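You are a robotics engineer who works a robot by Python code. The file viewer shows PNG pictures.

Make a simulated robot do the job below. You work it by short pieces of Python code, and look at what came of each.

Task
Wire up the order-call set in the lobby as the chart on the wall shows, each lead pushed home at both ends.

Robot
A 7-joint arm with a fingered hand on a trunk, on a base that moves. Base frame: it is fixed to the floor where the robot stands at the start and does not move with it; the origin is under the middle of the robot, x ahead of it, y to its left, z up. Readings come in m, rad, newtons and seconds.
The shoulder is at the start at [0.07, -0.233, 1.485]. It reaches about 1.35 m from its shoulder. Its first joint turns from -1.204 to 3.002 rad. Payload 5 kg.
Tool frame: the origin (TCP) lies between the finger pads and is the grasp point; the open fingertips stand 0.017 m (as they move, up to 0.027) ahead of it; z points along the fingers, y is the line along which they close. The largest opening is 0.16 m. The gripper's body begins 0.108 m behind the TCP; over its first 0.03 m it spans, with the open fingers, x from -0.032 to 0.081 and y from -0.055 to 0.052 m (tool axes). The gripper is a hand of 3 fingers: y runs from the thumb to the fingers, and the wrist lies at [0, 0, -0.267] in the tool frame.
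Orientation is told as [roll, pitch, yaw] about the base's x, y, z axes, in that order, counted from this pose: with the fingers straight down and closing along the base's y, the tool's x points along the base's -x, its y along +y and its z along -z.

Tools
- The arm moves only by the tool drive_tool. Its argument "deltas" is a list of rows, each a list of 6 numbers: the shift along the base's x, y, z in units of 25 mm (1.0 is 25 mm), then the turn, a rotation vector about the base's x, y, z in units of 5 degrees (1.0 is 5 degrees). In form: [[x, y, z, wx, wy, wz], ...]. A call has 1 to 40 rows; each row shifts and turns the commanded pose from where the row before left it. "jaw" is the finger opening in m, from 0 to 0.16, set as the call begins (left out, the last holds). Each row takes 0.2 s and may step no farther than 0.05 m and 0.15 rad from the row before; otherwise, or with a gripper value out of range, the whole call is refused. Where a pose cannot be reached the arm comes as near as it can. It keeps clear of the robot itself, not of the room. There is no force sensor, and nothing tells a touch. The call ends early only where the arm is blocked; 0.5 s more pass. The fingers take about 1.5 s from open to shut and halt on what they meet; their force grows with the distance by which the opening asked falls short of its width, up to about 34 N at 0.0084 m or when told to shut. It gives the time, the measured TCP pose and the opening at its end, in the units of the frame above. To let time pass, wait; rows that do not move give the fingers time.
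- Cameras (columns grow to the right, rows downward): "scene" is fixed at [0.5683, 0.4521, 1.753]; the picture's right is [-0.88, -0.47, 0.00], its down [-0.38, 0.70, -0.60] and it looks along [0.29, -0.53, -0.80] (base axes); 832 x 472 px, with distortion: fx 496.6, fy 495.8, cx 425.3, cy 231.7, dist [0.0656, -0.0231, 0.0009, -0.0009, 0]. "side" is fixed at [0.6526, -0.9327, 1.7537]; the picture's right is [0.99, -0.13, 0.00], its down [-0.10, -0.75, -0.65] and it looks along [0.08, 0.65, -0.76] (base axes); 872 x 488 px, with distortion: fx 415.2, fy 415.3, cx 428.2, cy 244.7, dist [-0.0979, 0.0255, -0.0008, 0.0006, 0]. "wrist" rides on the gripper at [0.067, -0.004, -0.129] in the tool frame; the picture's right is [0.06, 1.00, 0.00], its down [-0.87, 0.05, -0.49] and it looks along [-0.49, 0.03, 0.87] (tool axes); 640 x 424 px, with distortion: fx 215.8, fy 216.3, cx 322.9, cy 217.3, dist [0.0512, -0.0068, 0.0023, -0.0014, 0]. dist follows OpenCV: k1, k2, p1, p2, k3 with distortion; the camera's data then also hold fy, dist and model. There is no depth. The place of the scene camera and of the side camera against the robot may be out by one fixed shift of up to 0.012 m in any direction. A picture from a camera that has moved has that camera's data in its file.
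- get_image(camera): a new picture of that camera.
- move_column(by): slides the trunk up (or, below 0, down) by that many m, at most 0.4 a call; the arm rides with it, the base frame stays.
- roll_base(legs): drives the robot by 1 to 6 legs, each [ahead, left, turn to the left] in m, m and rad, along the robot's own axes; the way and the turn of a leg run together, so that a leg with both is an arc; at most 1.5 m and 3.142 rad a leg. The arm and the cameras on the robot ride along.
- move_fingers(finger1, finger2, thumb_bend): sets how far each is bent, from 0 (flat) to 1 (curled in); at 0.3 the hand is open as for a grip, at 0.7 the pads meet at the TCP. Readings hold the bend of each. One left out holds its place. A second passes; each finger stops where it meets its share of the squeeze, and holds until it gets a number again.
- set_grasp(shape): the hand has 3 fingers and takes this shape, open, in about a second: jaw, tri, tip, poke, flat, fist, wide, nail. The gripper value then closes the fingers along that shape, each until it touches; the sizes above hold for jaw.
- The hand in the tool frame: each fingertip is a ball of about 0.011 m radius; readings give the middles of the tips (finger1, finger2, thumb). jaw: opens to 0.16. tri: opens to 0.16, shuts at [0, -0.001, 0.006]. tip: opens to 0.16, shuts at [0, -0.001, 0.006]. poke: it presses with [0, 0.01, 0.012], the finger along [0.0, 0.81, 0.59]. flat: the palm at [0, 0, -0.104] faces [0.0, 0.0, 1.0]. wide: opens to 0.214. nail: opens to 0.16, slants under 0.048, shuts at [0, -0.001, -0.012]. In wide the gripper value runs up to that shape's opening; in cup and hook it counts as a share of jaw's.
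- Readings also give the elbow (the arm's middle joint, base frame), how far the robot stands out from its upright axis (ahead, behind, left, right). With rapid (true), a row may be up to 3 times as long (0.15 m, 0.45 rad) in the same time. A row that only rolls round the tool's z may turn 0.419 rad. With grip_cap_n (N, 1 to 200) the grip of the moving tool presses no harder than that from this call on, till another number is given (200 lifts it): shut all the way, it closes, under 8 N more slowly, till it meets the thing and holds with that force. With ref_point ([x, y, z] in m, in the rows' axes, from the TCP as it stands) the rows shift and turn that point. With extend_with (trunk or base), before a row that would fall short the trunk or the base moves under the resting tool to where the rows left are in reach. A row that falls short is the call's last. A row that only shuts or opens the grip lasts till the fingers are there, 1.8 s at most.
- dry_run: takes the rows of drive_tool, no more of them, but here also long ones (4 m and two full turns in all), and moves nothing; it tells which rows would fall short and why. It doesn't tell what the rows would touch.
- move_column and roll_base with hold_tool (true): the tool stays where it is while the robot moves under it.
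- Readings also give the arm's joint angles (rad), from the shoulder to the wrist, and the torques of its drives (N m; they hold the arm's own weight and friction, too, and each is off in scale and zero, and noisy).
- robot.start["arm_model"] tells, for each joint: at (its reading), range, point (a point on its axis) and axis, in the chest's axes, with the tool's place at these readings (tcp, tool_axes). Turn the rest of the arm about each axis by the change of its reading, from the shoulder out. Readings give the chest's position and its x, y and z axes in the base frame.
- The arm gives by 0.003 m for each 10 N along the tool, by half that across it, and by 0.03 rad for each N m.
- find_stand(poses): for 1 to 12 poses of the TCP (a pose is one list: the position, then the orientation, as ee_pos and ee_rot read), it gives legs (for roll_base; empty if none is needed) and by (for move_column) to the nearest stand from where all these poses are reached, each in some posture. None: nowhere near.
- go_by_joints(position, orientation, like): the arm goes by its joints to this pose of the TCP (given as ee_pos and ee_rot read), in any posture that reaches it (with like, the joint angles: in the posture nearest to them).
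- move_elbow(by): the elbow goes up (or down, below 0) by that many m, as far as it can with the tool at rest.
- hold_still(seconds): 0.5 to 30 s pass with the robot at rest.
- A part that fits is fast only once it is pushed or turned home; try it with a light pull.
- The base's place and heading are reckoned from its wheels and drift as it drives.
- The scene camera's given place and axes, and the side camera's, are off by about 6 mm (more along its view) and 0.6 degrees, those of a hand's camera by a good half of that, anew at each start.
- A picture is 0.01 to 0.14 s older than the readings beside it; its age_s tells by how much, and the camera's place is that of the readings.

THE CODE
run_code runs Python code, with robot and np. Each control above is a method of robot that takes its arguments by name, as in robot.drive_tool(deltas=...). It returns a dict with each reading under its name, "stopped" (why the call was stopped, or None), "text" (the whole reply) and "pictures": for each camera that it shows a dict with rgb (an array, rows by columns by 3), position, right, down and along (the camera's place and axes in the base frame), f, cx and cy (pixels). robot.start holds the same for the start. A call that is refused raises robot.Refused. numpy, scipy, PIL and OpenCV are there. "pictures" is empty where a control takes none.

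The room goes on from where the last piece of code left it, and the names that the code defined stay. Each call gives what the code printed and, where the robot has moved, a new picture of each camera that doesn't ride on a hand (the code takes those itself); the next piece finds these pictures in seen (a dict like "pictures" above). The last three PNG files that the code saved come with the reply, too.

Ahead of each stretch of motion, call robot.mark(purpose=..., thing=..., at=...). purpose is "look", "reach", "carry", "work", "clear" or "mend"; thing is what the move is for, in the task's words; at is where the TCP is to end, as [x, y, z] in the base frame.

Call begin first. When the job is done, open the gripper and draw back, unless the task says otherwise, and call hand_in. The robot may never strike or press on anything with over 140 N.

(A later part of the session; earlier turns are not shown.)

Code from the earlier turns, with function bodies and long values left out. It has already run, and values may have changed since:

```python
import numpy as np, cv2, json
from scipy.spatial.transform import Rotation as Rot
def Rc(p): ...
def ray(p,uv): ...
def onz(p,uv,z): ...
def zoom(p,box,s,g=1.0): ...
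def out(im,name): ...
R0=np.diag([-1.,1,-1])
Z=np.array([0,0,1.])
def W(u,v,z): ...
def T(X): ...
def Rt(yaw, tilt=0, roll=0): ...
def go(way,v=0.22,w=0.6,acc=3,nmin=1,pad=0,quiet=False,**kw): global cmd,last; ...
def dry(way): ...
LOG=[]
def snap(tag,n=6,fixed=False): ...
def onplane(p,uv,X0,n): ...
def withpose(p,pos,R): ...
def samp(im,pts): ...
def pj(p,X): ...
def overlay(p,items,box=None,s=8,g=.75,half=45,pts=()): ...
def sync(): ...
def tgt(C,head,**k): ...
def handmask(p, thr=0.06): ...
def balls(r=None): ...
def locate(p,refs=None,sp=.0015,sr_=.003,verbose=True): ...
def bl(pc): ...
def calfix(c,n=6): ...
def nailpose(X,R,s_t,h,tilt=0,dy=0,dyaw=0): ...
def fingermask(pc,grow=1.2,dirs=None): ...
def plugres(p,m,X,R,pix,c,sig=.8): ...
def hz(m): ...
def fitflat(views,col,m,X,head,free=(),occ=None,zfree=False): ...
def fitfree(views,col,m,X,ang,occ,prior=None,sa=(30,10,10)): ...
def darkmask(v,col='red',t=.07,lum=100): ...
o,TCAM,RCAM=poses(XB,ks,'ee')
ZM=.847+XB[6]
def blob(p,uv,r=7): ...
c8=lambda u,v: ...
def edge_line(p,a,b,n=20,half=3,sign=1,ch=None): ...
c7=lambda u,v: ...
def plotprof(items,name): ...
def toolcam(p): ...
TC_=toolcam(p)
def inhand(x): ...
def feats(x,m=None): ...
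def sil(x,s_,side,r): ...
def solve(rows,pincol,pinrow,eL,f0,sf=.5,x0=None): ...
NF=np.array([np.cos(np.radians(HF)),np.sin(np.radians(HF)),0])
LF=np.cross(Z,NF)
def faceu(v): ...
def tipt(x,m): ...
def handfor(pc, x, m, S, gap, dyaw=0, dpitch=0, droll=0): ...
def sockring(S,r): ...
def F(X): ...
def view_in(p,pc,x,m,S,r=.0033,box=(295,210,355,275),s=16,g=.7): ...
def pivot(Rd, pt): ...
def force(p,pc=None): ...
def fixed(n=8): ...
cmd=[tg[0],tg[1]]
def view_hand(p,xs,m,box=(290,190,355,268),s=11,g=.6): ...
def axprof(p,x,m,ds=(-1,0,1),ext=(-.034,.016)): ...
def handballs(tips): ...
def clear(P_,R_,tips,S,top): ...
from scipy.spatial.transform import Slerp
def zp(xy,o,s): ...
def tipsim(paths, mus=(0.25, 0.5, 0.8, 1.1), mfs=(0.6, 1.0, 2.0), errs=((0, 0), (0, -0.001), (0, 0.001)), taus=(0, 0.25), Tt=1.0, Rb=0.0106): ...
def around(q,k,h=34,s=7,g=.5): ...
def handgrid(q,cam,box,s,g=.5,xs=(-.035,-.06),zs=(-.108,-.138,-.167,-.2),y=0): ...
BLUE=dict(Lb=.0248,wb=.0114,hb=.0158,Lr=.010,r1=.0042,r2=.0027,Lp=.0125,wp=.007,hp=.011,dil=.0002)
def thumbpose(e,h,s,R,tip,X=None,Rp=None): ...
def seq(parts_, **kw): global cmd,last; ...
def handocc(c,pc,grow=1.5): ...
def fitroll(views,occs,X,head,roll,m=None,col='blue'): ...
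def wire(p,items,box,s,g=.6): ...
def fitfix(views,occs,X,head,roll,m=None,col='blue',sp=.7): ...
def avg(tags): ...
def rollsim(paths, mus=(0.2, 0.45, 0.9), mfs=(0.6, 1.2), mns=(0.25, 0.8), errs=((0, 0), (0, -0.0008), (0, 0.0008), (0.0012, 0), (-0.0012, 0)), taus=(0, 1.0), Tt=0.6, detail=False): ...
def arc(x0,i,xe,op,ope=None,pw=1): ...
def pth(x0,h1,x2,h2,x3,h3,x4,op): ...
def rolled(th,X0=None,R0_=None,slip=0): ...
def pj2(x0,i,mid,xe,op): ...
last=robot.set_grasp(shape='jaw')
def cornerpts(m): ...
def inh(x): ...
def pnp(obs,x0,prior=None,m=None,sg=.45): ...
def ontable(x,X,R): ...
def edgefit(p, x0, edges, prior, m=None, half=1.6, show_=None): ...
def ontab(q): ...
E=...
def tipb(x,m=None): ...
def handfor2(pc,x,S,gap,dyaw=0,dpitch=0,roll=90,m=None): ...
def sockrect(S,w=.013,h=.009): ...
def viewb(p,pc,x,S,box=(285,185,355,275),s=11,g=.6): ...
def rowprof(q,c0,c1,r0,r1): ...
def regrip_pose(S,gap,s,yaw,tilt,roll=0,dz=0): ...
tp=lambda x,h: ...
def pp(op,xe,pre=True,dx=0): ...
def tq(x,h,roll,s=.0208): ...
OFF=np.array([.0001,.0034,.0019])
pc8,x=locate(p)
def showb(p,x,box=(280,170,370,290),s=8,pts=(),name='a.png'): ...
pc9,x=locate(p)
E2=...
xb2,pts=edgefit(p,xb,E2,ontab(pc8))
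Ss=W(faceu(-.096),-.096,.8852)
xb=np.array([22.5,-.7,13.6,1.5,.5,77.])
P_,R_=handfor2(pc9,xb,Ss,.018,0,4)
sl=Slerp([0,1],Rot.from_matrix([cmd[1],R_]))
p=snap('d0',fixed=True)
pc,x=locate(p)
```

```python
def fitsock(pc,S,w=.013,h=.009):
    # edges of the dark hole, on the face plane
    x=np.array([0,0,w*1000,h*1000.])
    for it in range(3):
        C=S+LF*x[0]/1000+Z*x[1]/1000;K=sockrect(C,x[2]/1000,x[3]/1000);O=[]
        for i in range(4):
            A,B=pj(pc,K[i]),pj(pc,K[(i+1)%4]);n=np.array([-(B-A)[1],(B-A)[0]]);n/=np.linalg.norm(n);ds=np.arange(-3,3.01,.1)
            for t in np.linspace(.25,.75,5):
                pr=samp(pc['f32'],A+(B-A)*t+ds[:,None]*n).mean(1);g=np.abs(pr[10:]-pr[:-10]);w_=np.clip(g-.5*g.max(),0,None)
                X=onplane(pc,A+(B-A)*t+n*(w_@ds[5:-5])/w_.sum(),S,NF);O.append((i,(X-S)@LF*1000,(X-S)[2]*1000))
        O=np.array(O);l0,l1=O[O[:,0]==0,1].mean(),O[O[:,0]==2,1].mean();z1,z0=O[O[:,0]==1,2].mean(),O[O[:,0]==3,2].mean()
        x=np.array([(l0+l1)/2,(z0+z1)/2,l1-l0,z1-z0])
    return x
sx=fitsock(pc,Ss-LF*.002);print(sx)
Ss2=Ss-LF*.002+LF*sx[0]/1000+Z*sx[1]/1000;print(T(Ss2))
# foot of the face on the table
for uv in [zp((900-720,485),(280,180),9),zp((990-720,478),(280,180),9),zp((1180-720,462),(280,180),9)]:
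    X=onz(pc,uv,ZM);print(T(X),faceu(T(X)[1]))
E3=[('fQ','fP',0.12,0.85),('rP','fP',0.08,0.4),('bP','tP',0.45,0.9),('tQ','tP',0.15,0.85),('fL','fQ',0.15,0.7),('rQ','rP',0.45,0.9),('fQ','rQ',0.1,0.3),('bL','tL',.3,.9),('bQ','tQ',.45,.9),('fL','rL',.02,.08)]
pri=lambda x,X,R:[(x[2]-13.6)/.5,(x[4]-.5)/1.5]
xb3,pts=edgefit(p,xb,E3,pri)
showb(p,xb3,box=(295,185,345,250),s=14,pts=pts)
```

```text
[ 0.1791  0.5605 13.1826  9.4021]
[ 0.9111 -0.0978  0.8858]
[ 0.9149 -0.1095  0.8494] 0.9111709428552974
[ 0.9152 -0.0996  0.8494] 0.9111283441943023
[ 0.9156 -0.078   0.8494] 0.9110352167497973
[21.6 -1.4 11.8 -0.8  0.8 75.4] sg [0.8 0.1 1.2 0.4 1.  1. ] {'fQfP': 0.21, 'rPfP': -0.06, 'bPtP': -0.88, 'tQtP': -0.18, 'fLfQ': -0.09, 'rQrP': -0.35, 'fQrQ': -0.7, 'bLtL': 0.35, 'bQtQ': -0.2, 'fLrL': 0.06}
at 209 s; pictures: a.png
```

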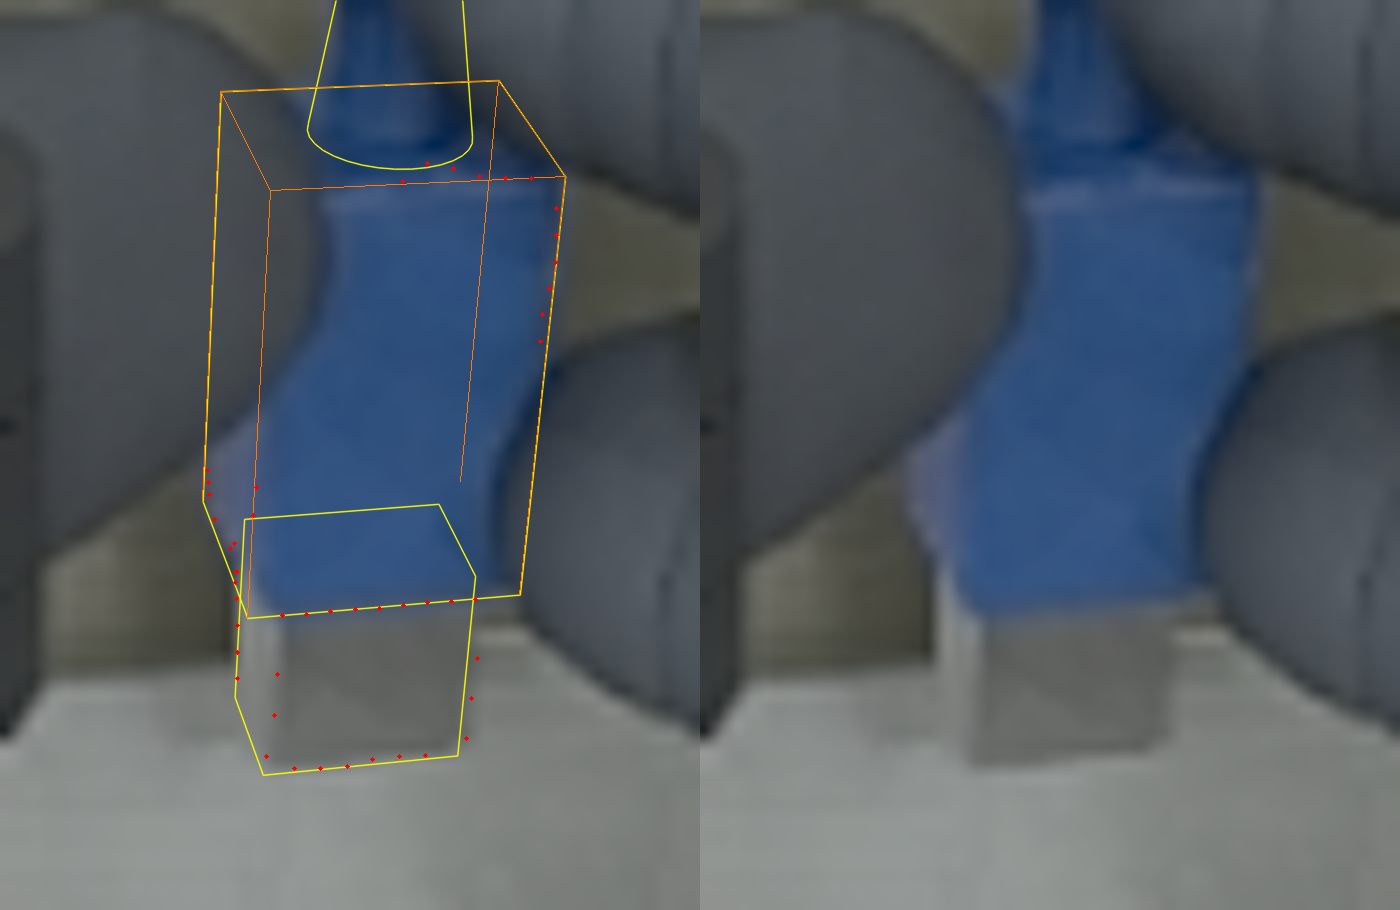

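```python
rows=[];PCS={}
for q in LOG:
    pcq=withpose(q,q['ee']+q['R']@TCAM,q['R']@RCAM)
    Xc=(Ss2-pcq['position'])@Rc(pcq)
    if Xc[2]<.05: continue
    uv=pj(pcq,Ss2)
    if 8<uv[0]<632 and 8<uv[1]<416:
        x0,y0=int(round(uv[0])),int(round(uv[1]));a=q['f32'][y0-7:y0+8,x0-7:x0+8].mean(2)
        rows.append((q['tag'],uv.round(1),round(Xc[2],3),round(float(np.median(a)),2),round(float(a.min()),2),q))
print([r[:5] for r in rows])
tiles=[zoom(r[5],(int(r[1][0])-8,int(r[1][1])-8,int(r[1][0])+8,int(r[1][1])+8),6,.7) for r in rows]
for t,r in zip(tiles,rows): cv2.putText(t,r[0],(2,12),0,.45,(255,255,0))
while len(tiles)%12: tiles.append(np.zeros_like(tiles[0]))
out(np.vstack([np.hstack(tiles[i:i+12]) for i in range(0,len(tiles),12)]),'a.png')
```

```text
[('afterbase', array([424.6, 293.8]), np.float64(0.575), 117.89, 19.33), ('r2a', array([459.1, 209.5]), np.float64(0.159), 24.58, 16.42), ('r2b', array([539.3, 228.8]), np.float64(0.133), 26.11, 16.56), ('r2c', array([501.8, 247.7]), np.float64(0.116), 24.22, 16.44), ('r2d', array([501. , 244.5]), np.float64(0.115), 31.33, 24.78), ('r2e', array([492.6, 231.3]), np.float64(0.137), 31.0, 22.56), ('ctx0', array([492.6, 231.3]), np.float64(0.137), 35.0, 26.0), ('r2hold', array([492.6, 231.3]), np.float64(0.137), 31.5, 23.56), ('r2pre', array([ 16. , 114.5]), np.float64(0.287), 133.96, 52.08), ('r2in2', array([41.8, 93.5]), np.float64(0.296), 133.46, 24.54), ('r2in3', array([44.7, 91.7]), np.float64(0.296), 137.58, 26.71), ('r2in4', array([45.1, 91.4]), np.float64(0.296), 132.42, 28.08), ('r2pull', array([45.4, 92.1]), np.float64(0.297), 132.12, 26.38), ('b0', array([130.4, 296.3]), np.float64(0.385), 54.5, 48.5), ('b3', array([293.8, 401.7]), np.float64(0.398), 24.79, 24.17), ('d0', array([318.1, 254.9]), np.float64(0.182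), 56.39, 11.33)]
at 209 s; pictures: a.png
```

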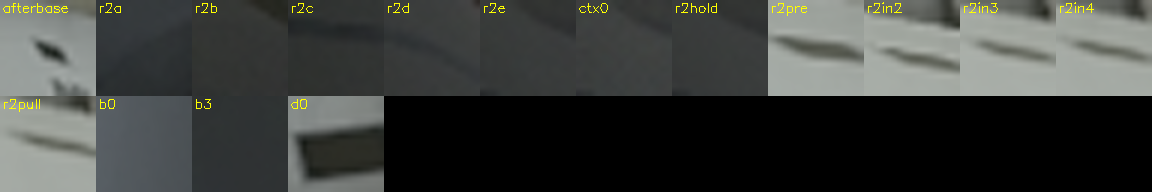

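```python
def tri(obs):
    A=np.zeros((3,3));b=np.zeros(3)
    for q,uv in obs:
        o,d=ray(q,uv);M=np.eye(3)-np.outer(d,d)/(d@d);A+=M;b+=M@o
    return np.linalg.solve(A,b)
def blob2(p,uv,rx,ry):
    g=p['f32'].mean(2);x0,y0=int(round(uv[0])),int(round(uv[1]));a=g[y0-ry:y0+ry+1,x0-rx:x0+rx+1]
    yy,xx=np.mgrid[-ry:ry+1,-rx:rx+1];bg=np.percentile(a,65);d=np.clip(1-a/bg,0,1);d[d<.25*d.max()]=0
    return np.array([x0+(d*xx).sum()/d.sum(),y0+(d*yy).sum()/d.sum()])
uv0=pj(pc,Ss2)
for r in rows:
    if r[0] in('afterbase','r2pre','r2in2','r2in3','r2in4','r2pull'):
        q,_=locate(r[5],verbose=False);uv=pj(q,Ss2)
        for it in range(2): uv=blob2(q,uv,*((4,4) if r[0]=='afterbase' else (11,3)))
        X=tri([(pc,uv0),(q,uv)]);print(r[0],uv-pj(q,Ss2),T(X),pj(q,X)-uv)
# other holes in this picture
for nm,g in dict(chimeIN=(74,289),kchime=(540,228.5),mic=(586.5,223)).items():
    uv,_=blob(pc,g,r=9 if nm=='chimeIN' else 6);X=onplane(pc,uv,Ss,NF);print(nm,uv,T(X))
for g in [(130,251),(60,258),(500,212),(560,208)]:
    gg=pc['f32'][g[1]-8:g[1]+9,g[0]-1:g[0]+2].mean((1,2));k=np.argmax(np.diff(gg));X=onz(pc,np.array([g[0],g[1]-8+k+.5]),ZM);print(g,T(X))
```

```text
afterbase [-0.0405  0.0574] [ 0.9113 -0.0978  0.8857] [-0.0008 -0.0316]
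r2pre [0.6198 0.1851] [ 0.9113 -0.0978  0.8854] [-0.0832  0.0498]
r2in2 [0.2831 0.2557] [ 0.9113 -0.0978  0.8856] [ 0.0201 -0.0122]
r2in3 [0.1955 0.2558] [ 0.9113 -0.0978  0.8856] [ 0.0425 -0.0256]
r2in4 [0.2172 0.2987] [ 0.9114 -0.0978  0.8856] [ 0.0524 -0.0315]
r2pull [-0.0228  0.1937] [ 0.9113 -0.0978  0.8857] [ 0.0787 -0.0477]
chimeIN [ 73.606 288.91 ] [ 0.9118 -0.2602  0.886 ]
kchime [539.6809 228.477 ] [0.9101 0.1364 0.8855]
mic [586.6809 223.1599] [0.9098 0.1986 0.8854]
(130, 251) [ 0.9162 -0.2473  0.8494]
(60, 258) [ 0.9166 -0.2904  0.8494]
(500, 212) [0.9141 0.1292 0.8494]
(560, 208) [0.9134 0.2173 0.8494]
at 209 s; pictures: none, as the robot has not moved
```

```python
Ss=W(.9113,-.0978,.8856);Sch=W(.9118,-.2602,.8858)
E4=[('fQ','fP',0.2,0.85),('rP','fP',0.08,0.4),('bP','tP',0.5,0.9),('tQ','tP',0.2,0.8),('rQ','rP',0.3,0.6),('bL','tL',.3,.8),('fL','rL',.02,.08)]
pri=lambda x,X,R:[(x[2]-13.6)/.2,(x[4]-.5)/1.]
for hp,wp in((.0112,.0075),(.012,.008),(.0124,.0084),(.0116,.0084)):
    m=BLUE|dict(hp=hp,wp=wp)
    xq,pts=edgefit(p,xb,E4,pri,m=m,half=1.8)
    print(hp,wp,(tipb(xq)*1000).round(2))
print((tipb(xb)*1000).round(2))
m=BLUE|dict(hp=.012,wp=.008);xq,pts=edgefit(p,xb,E4,pri,m=m,half=1.8)
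X,R=inh(xq);box=(295,185,345,250)
im=wire(TC_|{'f32':p['f32']},[(m,X,R)],box,14,.6)
for uv in pts: cv2.circle(im,tuple(int(a) for a in (uv-box[:2]+.5)*14-.5),2,(255,0,0),-1)
z_=cv2.resize(p['f32'][box[1]:box[3],box[0]:box[2]],None,fx=14,fy=14,interpolation=cv2.INTER_NEAREST)
out(np.hstack([im,np.clip(z_*1.8,0,255).astype(np.uint8)]),'a.png')
```

```text
[22.7 -1.2 13.5 -0.3 -0.4 70.6] sg [0.2 0.1 0.2 0.6 0.7 2.5] {'fQfP': 0.35, 'rPfP': 0.05, 'bPtP': -0.56, 'tQtP': -0.19, 'rQrP': -0.47, 'bLtL': 0.54, 'fLrL': 0.15}
0.0112 0.0075 [-34.68  -1.22  13.45]
[22.6 -1.2 13.6 -0.5  0.2 72.9] sg [0.2 0.1 0.2 0.4 0.7 1.8] {'fQfP': 0.34, 'rPfP': 0.01, 'bPtP': -0.09, 'tQtP': -0.26, 'rQrP': -0.58, 'bLtL': 0.05, 'fLrL': -0.03}
0.012 0.008 [-34.64  -1.27  13.6 ]
[22.6 -1.2 13.6 -0.8  0.3 75. ] sg [0.2 0.1 0.2 0.4 0.6 1.7] {'fQfP': 0.41, 'rPfP': -0.02, 'bPtP': 0.09, 'tQtP': -0.31, 'rQrP': -0.58, 'bLtL': -0.22, 'fLrL': -0.21}
0.0124 0.0084 [-34.56  -1.37  13.62]
[22.5 -1.2 13.6 -0.4  0.3 71.6] sg [0.2 0.1 0.2 0.4 0.7 1.9] {'fQfP': 0.46, 'rPfP': 0.04, 'bPtP': -0.18, 'tQtP': -0.29, 'rQrP': -0.5, 'bLtL': 0.17, 'fLrL': 0.07}
0.0116 0.0084 [-34.52  -1.25  13.62]
[-34.5   -0.39  13.7 ]
[22.6 -1.2 13.6 -0.5  0.2 72.9] sg [0.2 0.1 0.2 0.4 0.7 1.8] {'fQfP': 0.34, 'rPfP': 0.01, 'bPtP': -0.09, 'tQtP': -0.26, 'rQrP': -0.58, 'bLtL': 0.05, 'fLrL': -0.03}
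at 209 s; pictures: a.png
```

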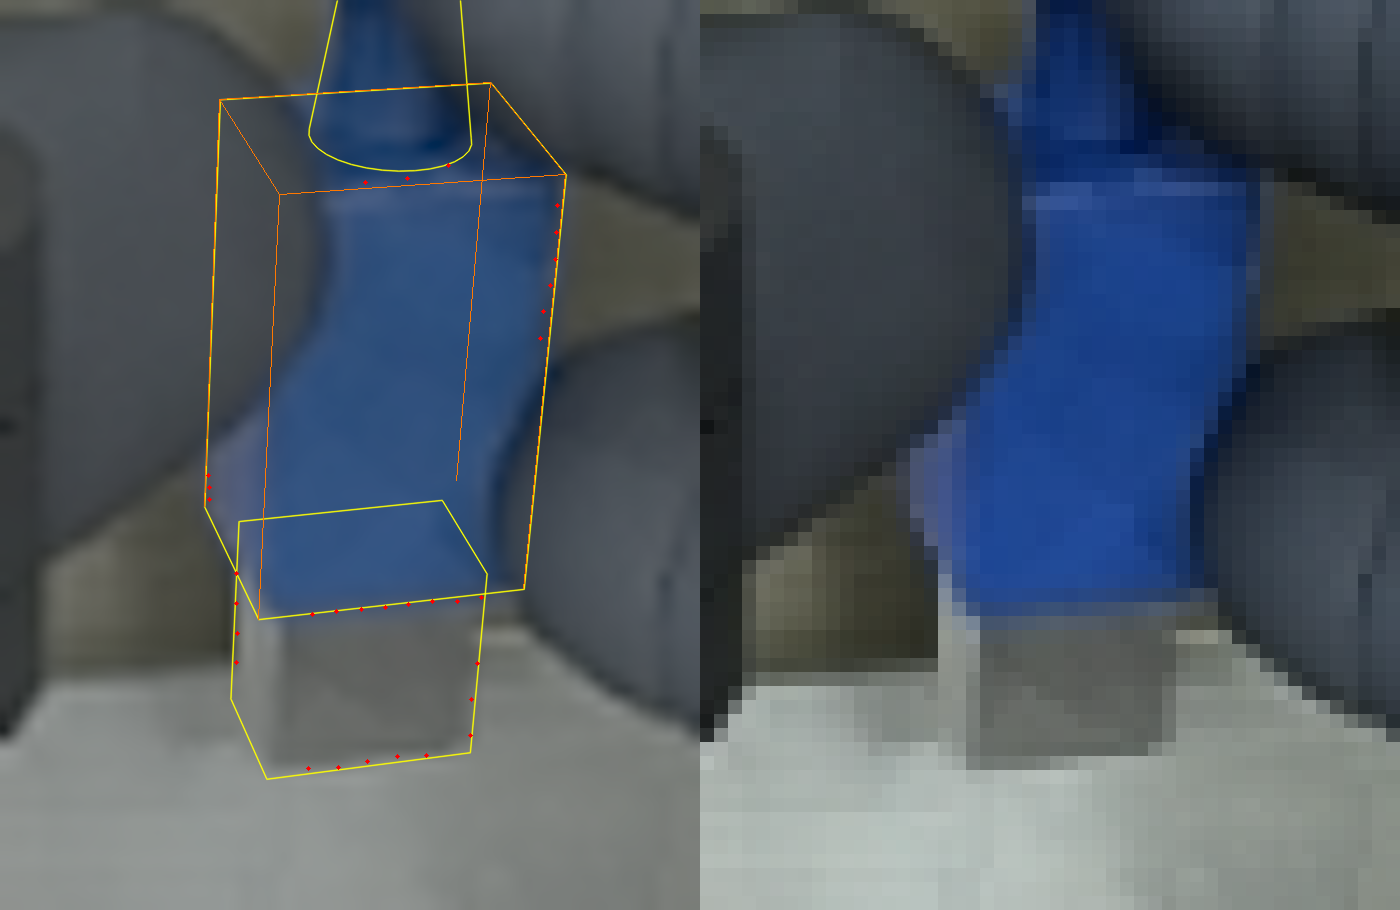

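```python
BLUE.update(hp=.012,wp=.008);xb=np.array([22.6,-1.2,13.6,-.3,.3,74.])
sc,sd=fixed(10)
def boxpts(lo,hi): return np.array([[a,b,c] for a in(lo[0],hi[0]) for b in(lo[1],hi[1]) for c in(lo[2],hi[2])])
def drawpts(cam,box,s,sets,g=.55):
    im=zoom(cam,box,s,g)
    for Xs,col in sets:
        uv=(pj(cam,Xs)-box[:2]+.5)*s-.5
        for i in range(8):
            for j in(1,2,4):
                if not i&j: cv2.line(im,tuple(int(a) for a in uv[i]),tuple(int(a) for a in uv[i|j]),col,1,cv2.LINE_AA)
    return im
blk=pc['ee']+boxpts([-.049,-.008,-.155],[-.032,.008,-.125])@pc['R'].T
scr=np.array([W(*a) for a in boxpts([.9113,-.14,ZM],[.97,.04,ZM+.185])])
b1=(400,220,520,320);b2=(470,60,590,200)
out(np.hstack([drawpts(sd,b1,6,[(blk,(255,255,0)),(scr,(0,255,255))]),zoom(sd,b1,6,.55)]),'a.png')
out(np.hstack([drawpts(sc,b2,6,[(blk,(255,255,0)),(scr,(0,255,255))]),zoom(sc,b2,6,.55)]),'b.png')
```

```text
at 209 s; pictures: a.png, b.png
```

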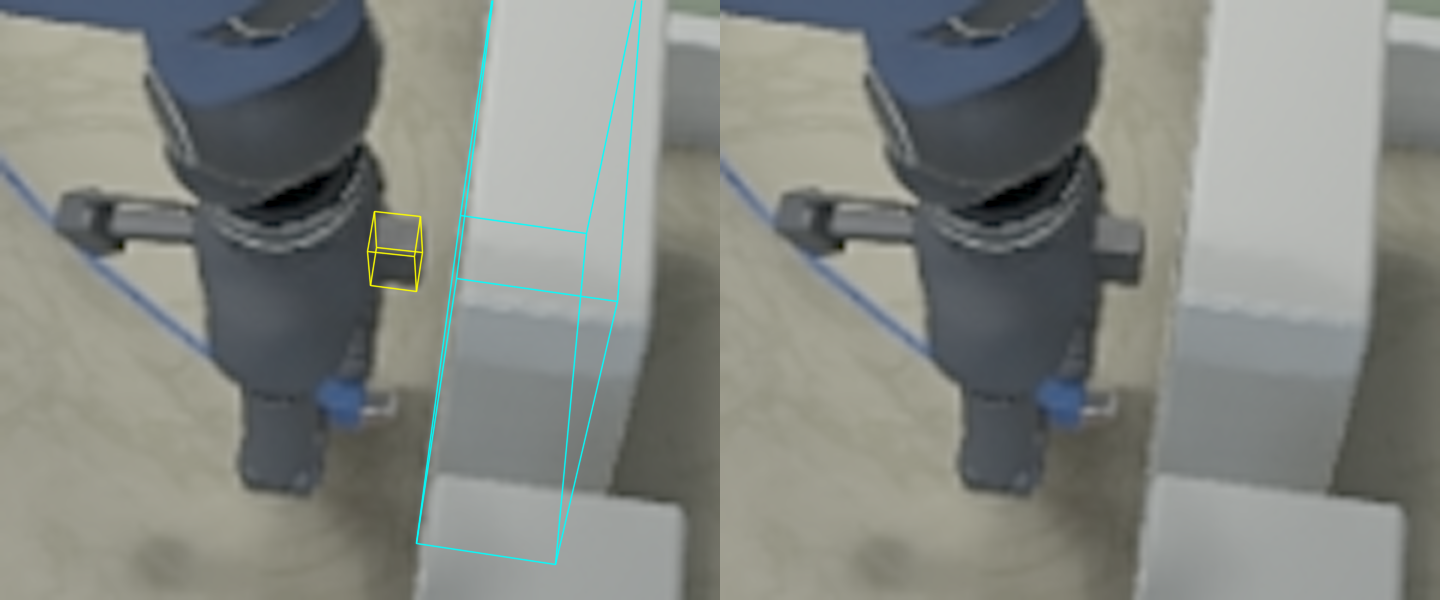

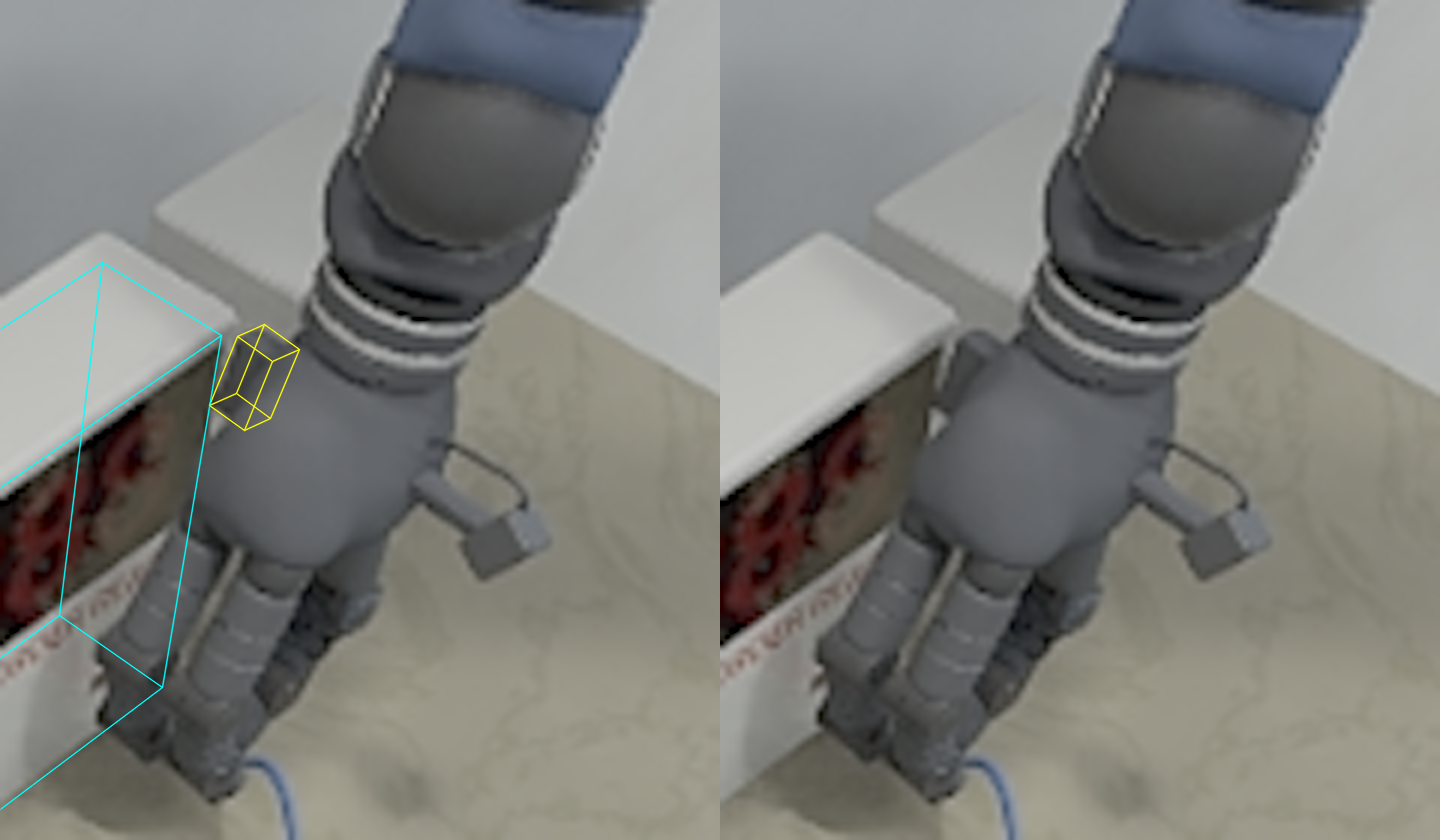

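```python
BLK=boxpts([-.049,-.008,-.155],[-.032,.008,-.125])
def blkclear(P_,R_,S,top=.186):
    Xs=P_+OFF+BLK@R_.T;k=Xs[:,2]<ZM+top+.02
    return round(1000*((S-Xs[k])@NF).min(),1) if k.any() else None
OFF=pc['ee']-pc['cmd'][0]
for dp,dy in((6,-3),(6.5,-3),(7,-3),(7,-4)):
    P_,R_=handfor2(pc,xb,Ss,-.0065,dy,dp);print(dp,dy,blkclear(P_,R_,Ss),Rot.from_matrix(R_@R0.T).as_euler('ZXY',degrees=True).round(1))
P_,R_=handfor2(pc,xb,Ss,.0025,-3,6.8)
go([(P_,R_)],v=.03,w=.15,acc=2)
p=snap('d1');pc,x=locate(p)
viewb(p,pc,xb,Ss,box=(290,185,350,270),s=11)
```

```text
6 -3 -3.5 [-18.3  15.8  -7. ]
6.5 -3 -2.3 [-18.1  15.8  -7.5]
7 -3 -1.1 [-18.   15.8  -8. ]
7 -4 -0.6 [-19.   15.8  -8. ]
t 209.9 stop None pos [ 0.8015 -0.3596  0.8948] uvz [ 0.8729 -0.0989  0.8948] rot [ 15.64  -7.05 -20.11] 
  err mm(uvz) [-0.9  1.7  0.9] deg [-0.08  0.55  0.06] gap 0.0055 bend [0.71, 0.68, 0.68] 
  tips [[0.0148, 0.008, 0.0069], [-0.0161, 0.0144, 0.0062], [0.0004, -0.0158, 0.0036]] 
  q [1.576, 1.34, -2.114, 1.653, -0.771, 0.099, 0.639] tau [29.11, 0.22, 13.7, -1.1, 1.04, -0.03, -0.19]
d1 444 corr [ 0.7  0.2 -0.4  1.3 -1.8  1.1] sg [0.1 0.1 0.1 0.7 1.2 0.5] rms 0.12 true-cmd [0.4 2.2 0.5]
tip - socket (n,l,z) mm [-1.71  0.34 -0.34] yaw,pitch down,roll [-2.8 -6.7 89.8]
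at 210 s; pictures: scene, side, a.png
```

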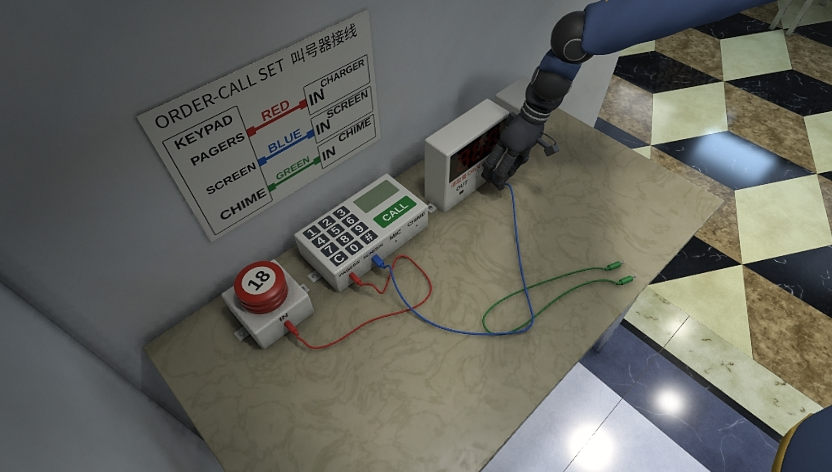

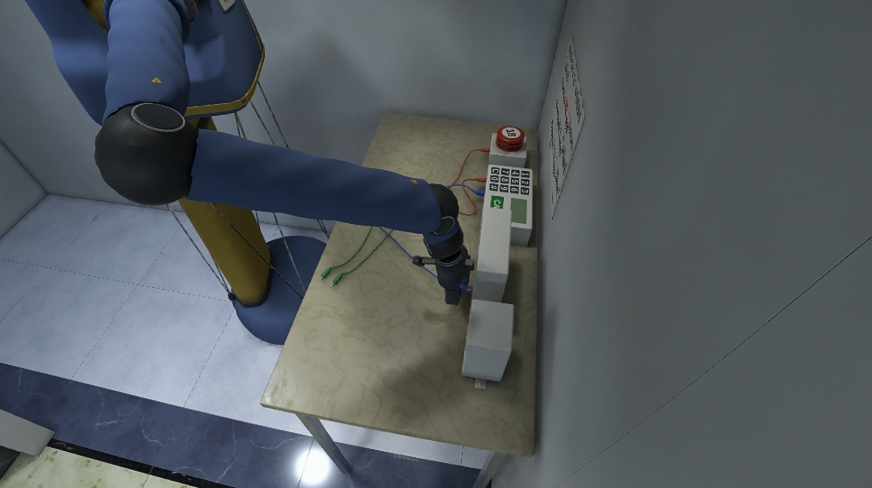

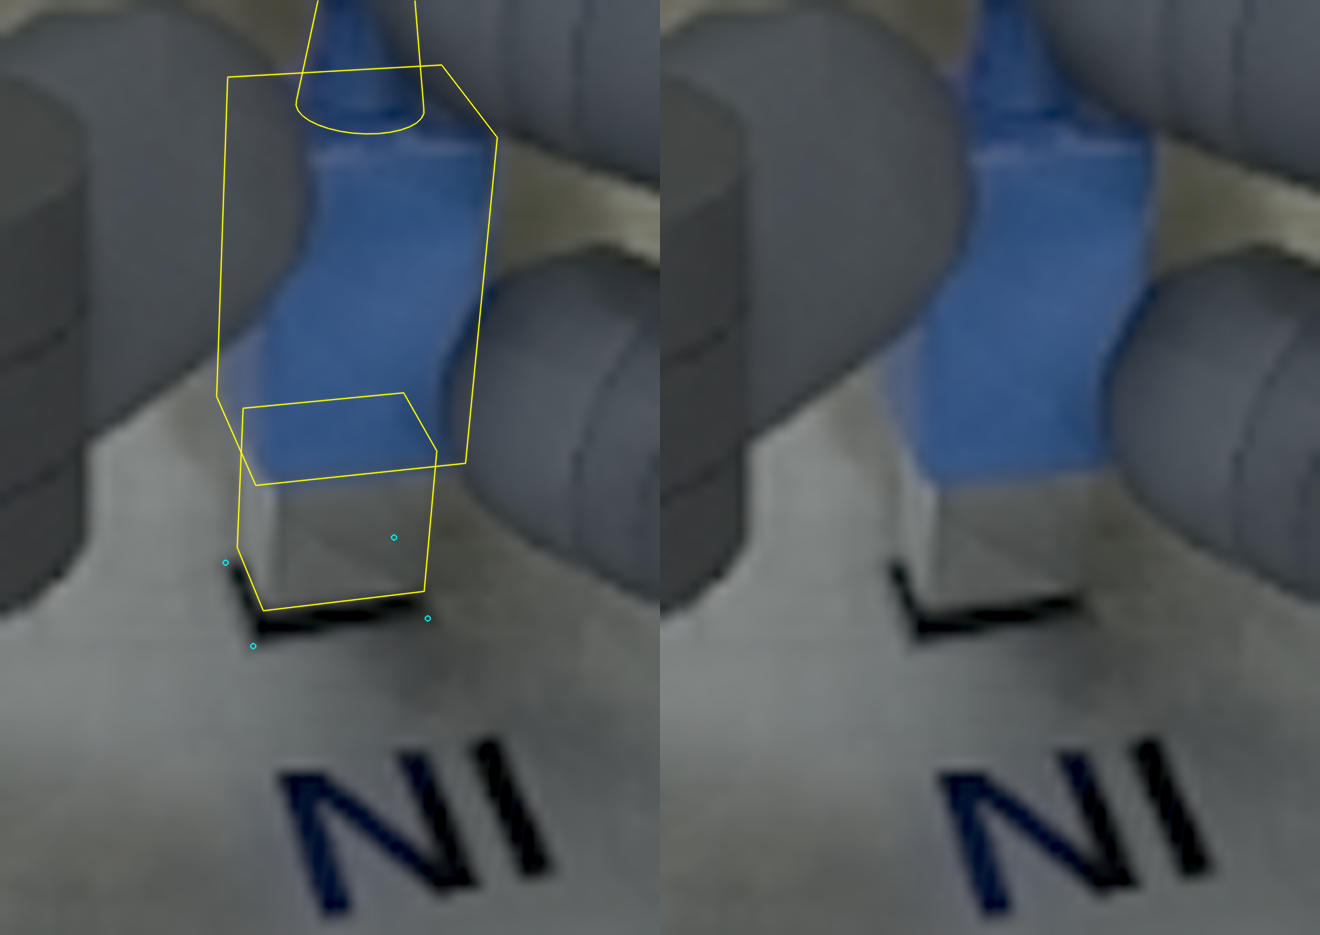

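```python
robot.mark(purpose='work',thing='blue lead, second plug, into screen IN',at=[float(a) for a in cmd[0]+NF*.009])
tau0=np.array(last['joint torques']);P0=cmd[0].copy();R_=cmd[1]
go([(P0+NF*.0008-LF*.0003+Z*.0002,R_),(P0+NF*.009-LF*.0005+Z*.0006,R_)],v=.009,acc=1)
p=snap('d2');pc,x=locate(p);print((np.array(last['joint torques'])-tau0).round(2))
viewb(p,pc,xb,Ss,box=(290,185,350,270),s=11)
```

```text
t 211.5 stop None pos [ 0.8077 -0.362   0.8956] uvz [ 0.8795 -0.0993  0.8956] rot [ 16.1   -7.22 -20.17] 
  err mm(uvz) [-3.3  1.8  1.1] deg [0.29 0.24 0.06] gap 0.006 bend [0.7, 0.68, 0.67] 
  tips [[0.0144, 0.0087, 0.007], [-0.0161, 0.0144, 0.0062], [0.0008, -0.0168, 0.0054]] 
  q [1.573, 1.335, -2.108, 1.635, -0.768, 0.113, 0.632] tau [33.76, -2.78, 16.8, -4.37, 3.45, -1.1, -0.19]
d2 420 corr [-0.7 -0.6  0.3  0.6 -1.1  1.4] sg [0.1 0.1 0.1 0.7 1.3 0.6] rms 0.12 true-cmd [-3.3  2.1  1.4]
[ 4.65 -3.    3.1  -3.27  2.41 -1.07  0.  ]
tip - socket (n,l,z) mm [ 3.81 -1.22  1.33] yaw,pitch down,roll [-2.9 -6.9 90.2]
at 211 s; pictures: scene, side, a.png
```

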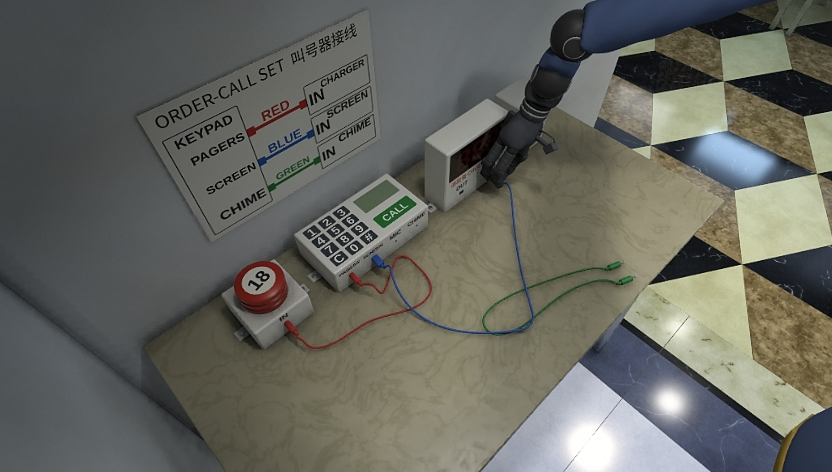

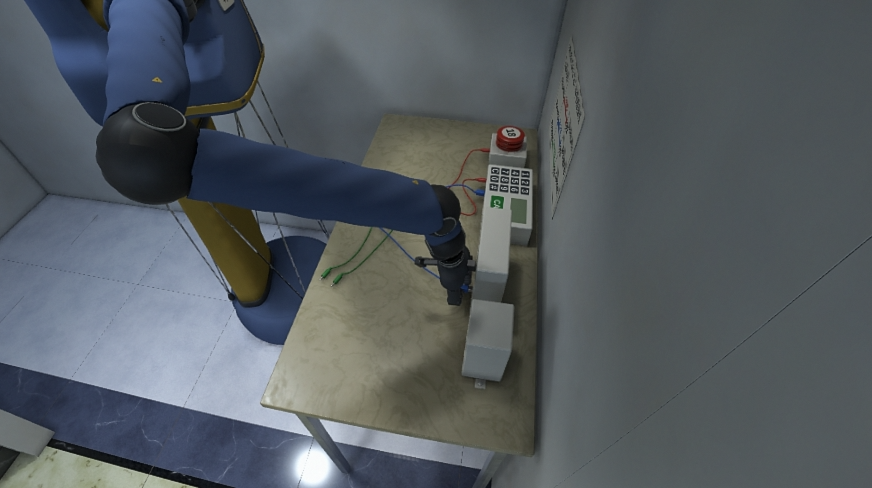

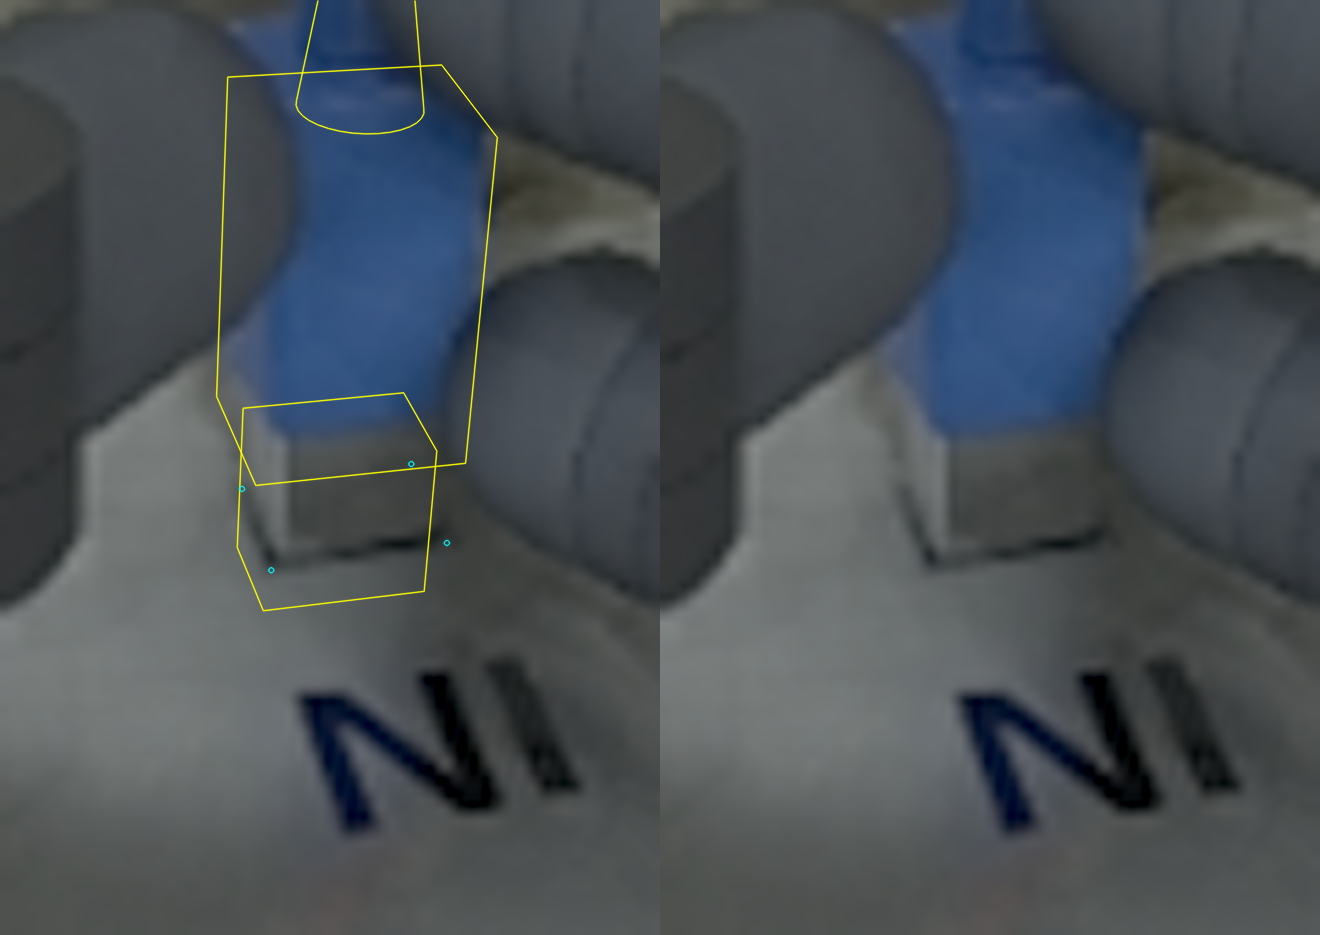

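```python
x0=np.array([18.8,-.6,13.6,0,0,70.])
E5=[('fQ','fP',0.2,0.8),('rP','fP',0.25,0.55),('tQ','tP',0.2,0.8),('bQ','tQ',.4,.9),('tL','tQ',.3,.9),('fQ','rQ',0.05,0.25),('rL','rO',.1,.3),('rQ','rP',.2,.45)]
def atface(q,S,d=0,s=.3):
    def f(x,X,R):
        D=cornerpts(BLUE);return [(max((q['ee']+q['R']@(X+R@D[k])-S)@NF for k in('tL','tO','tP','tQ'))*1000-d)/s]
    return f
xq,pts=edgefit(p,x0,E5,lambda x,X,R:atface(pc,Ss)(x,X,R)+[(x[4]-0)/4,(x[2]-13.6)/1.5])
viewb(p,pc,xq,Ss,box=(295,180,345,245),s=14)
showb(p,xq,box=(295,180,345,245),s=14,pts=pts,name='b.png')
box=(308,215,340,242);out(np.hstack([np.clip(cv2.resize(q['f32'][box[1]+o:box[3]+o,box[0]:box[2]],None,fx=22,fy=22,interpolation=cv2.INTER_NEAREST)*2.6,0,255).astype(np.uint8) for q,o in((LOG[-2],6),(p,0))]),'c.png')
```

```text
[18.1 -1.2 12.5  1.5 -0.5 71. ] sg [0.2 0.2 0.4 0.5 0.8 1.6] {'fQfP': 0.01, 'rPfP': -0.05, 'tQtP': 0.06, 'bQtQ': 0.0, 'tLtQ': 0.15, 'fQrQ': -0.2, 'rLrO': -0.21, 'rQrP': -0.13}
tip - socket (n,l,z) mm [-0.87 -1.01  2.12] yaw,pitch down,roll [-1.4 -8.2 87. ]
at 211 s; pictures: a.png, b.png, c.png
```

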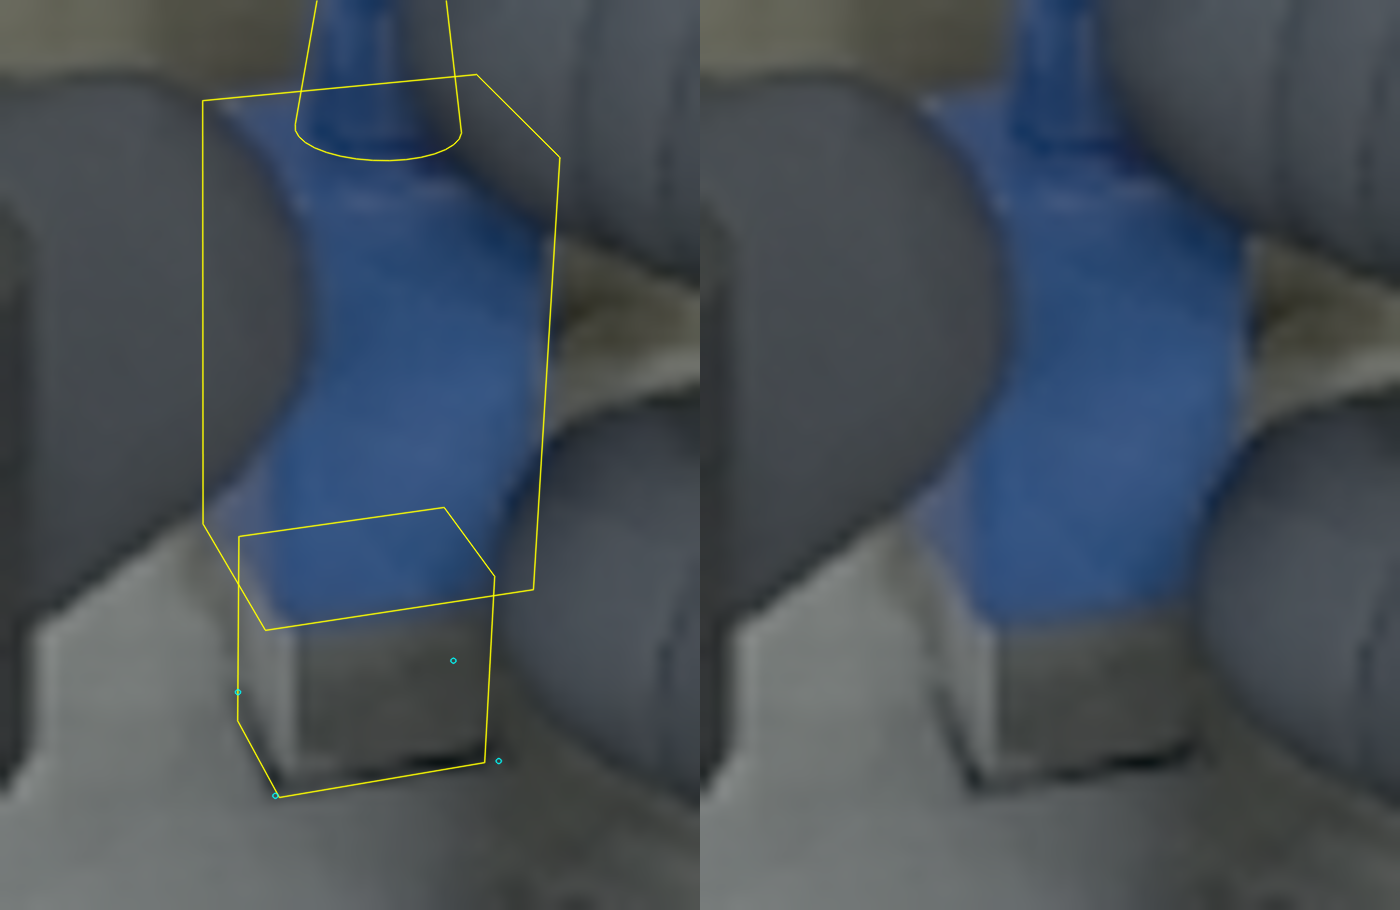

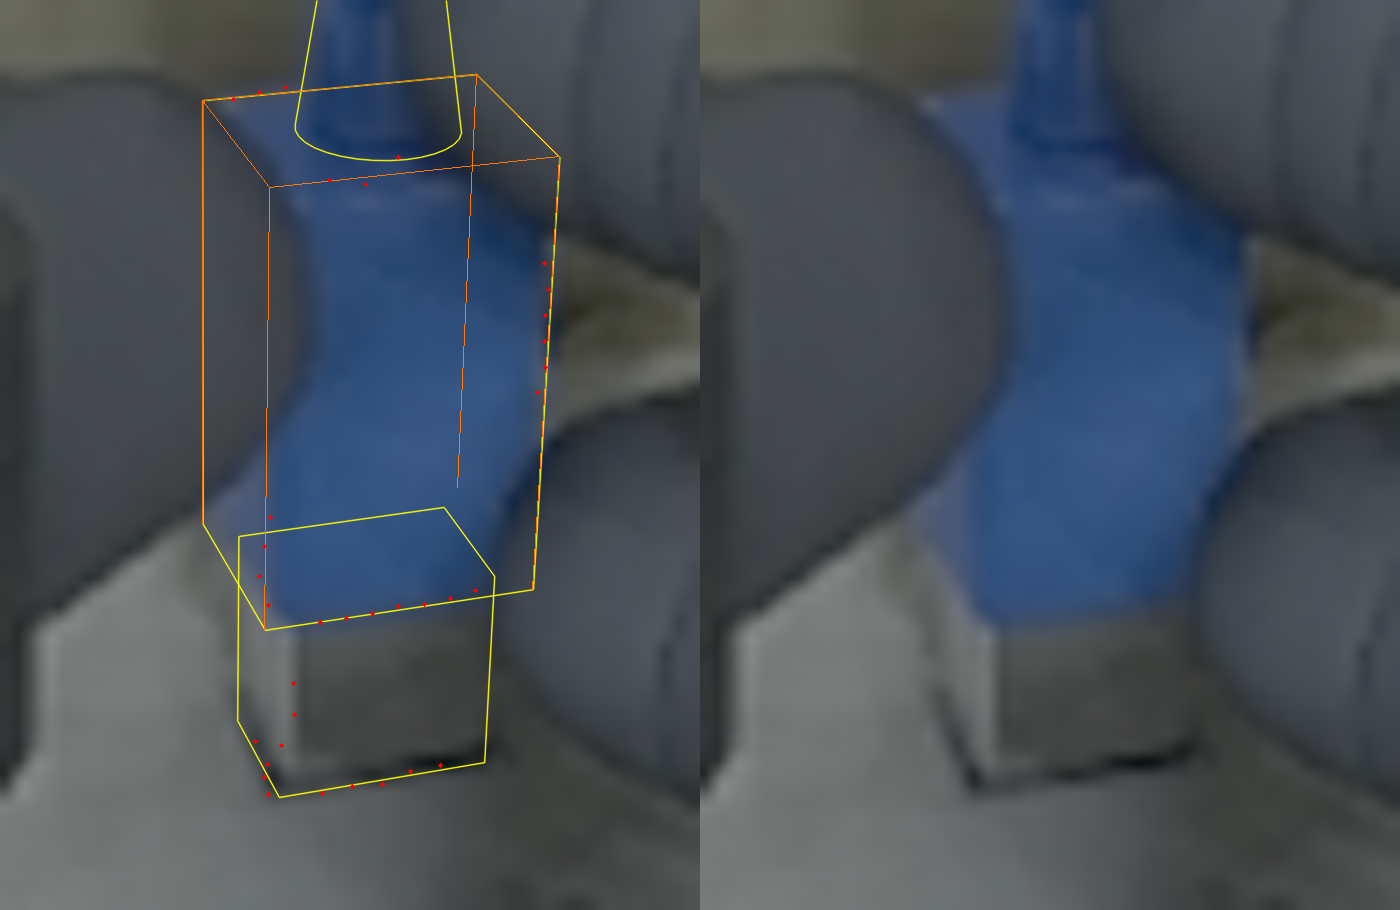

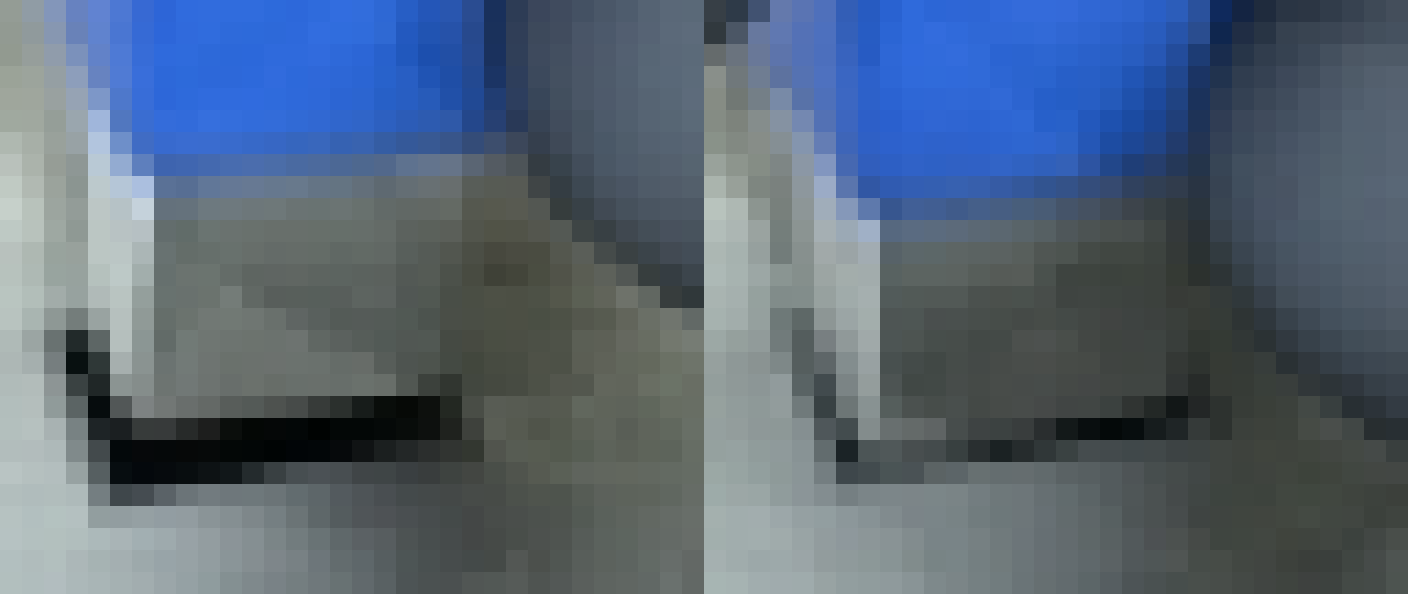

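```python
GP=np.array([-.006,0,.012])
def lean(deg,pt=GP): return pivot(Rot.from_rotvec(-LF*np.radians(deg)).as_matrix(),pt)
P_,R_=lean(2);P_=P_+NF*.0045+Z*.0003
print(Rot.from_matrix(R_@R0.T).as_euler('ZXY',degrees=True),blkclear(P_-NF*.0035,R_,Ss))
go([(P_,R_)],v=.006,w=.1,acc=1,grip_cap_n=30,jaw=0.)
p=snap('d3');pc,x=locate(p);print((np.array(last['joint torques'])-tau0).round(2))
viewb(p,pc,xq,Ss,box=(295,175,345,245),s=13)
```

```text
[-17.4976  15.7827  -9.9136] 2.2
t 212.5 stop None pos [ 0.8087 -0.3622  0.8946] uvz [ 0.8805 -0.0992  0.8946] rot [ 16.21  -8.71 -20.11] 
  err mm(uvz) [-6.4  1.9  0.1] deg [0.48 0.71 0.14] gap 0.0059 bend [0.71, 0.68, 0.67] 
  tips [[0.0149, 0.0082, 0.0069], [-0.0161, 0.0144, 0.0062], [0.0008, -0.0168, 0.0054]] 
  q [1.564, 1.344, -2.105, 1.646, -0.744, 0.094, 0.625] tau [35.7, -2.56, 19.3, -6.95, 5.39, -2.4, -0.19]
d3 426 corr [-0.8 -0.9  0.6  1.4  0.9  0.9] sg [0.1 0.1 0.1 0.7 1.3 0.5] rms 0.13 true-cmd [-6.3  2.8  0.6]
[ 6.59 -2.78  5.6  -5.85  4.35 -2.37  0.  ]
tip - socket (n,l,z) mm [ 0.39 -1.21  2.12] yaw,pitch down,roll [-1.3 -9.5 87. ]
at 212 s; pictures: scene, side, a.png
```

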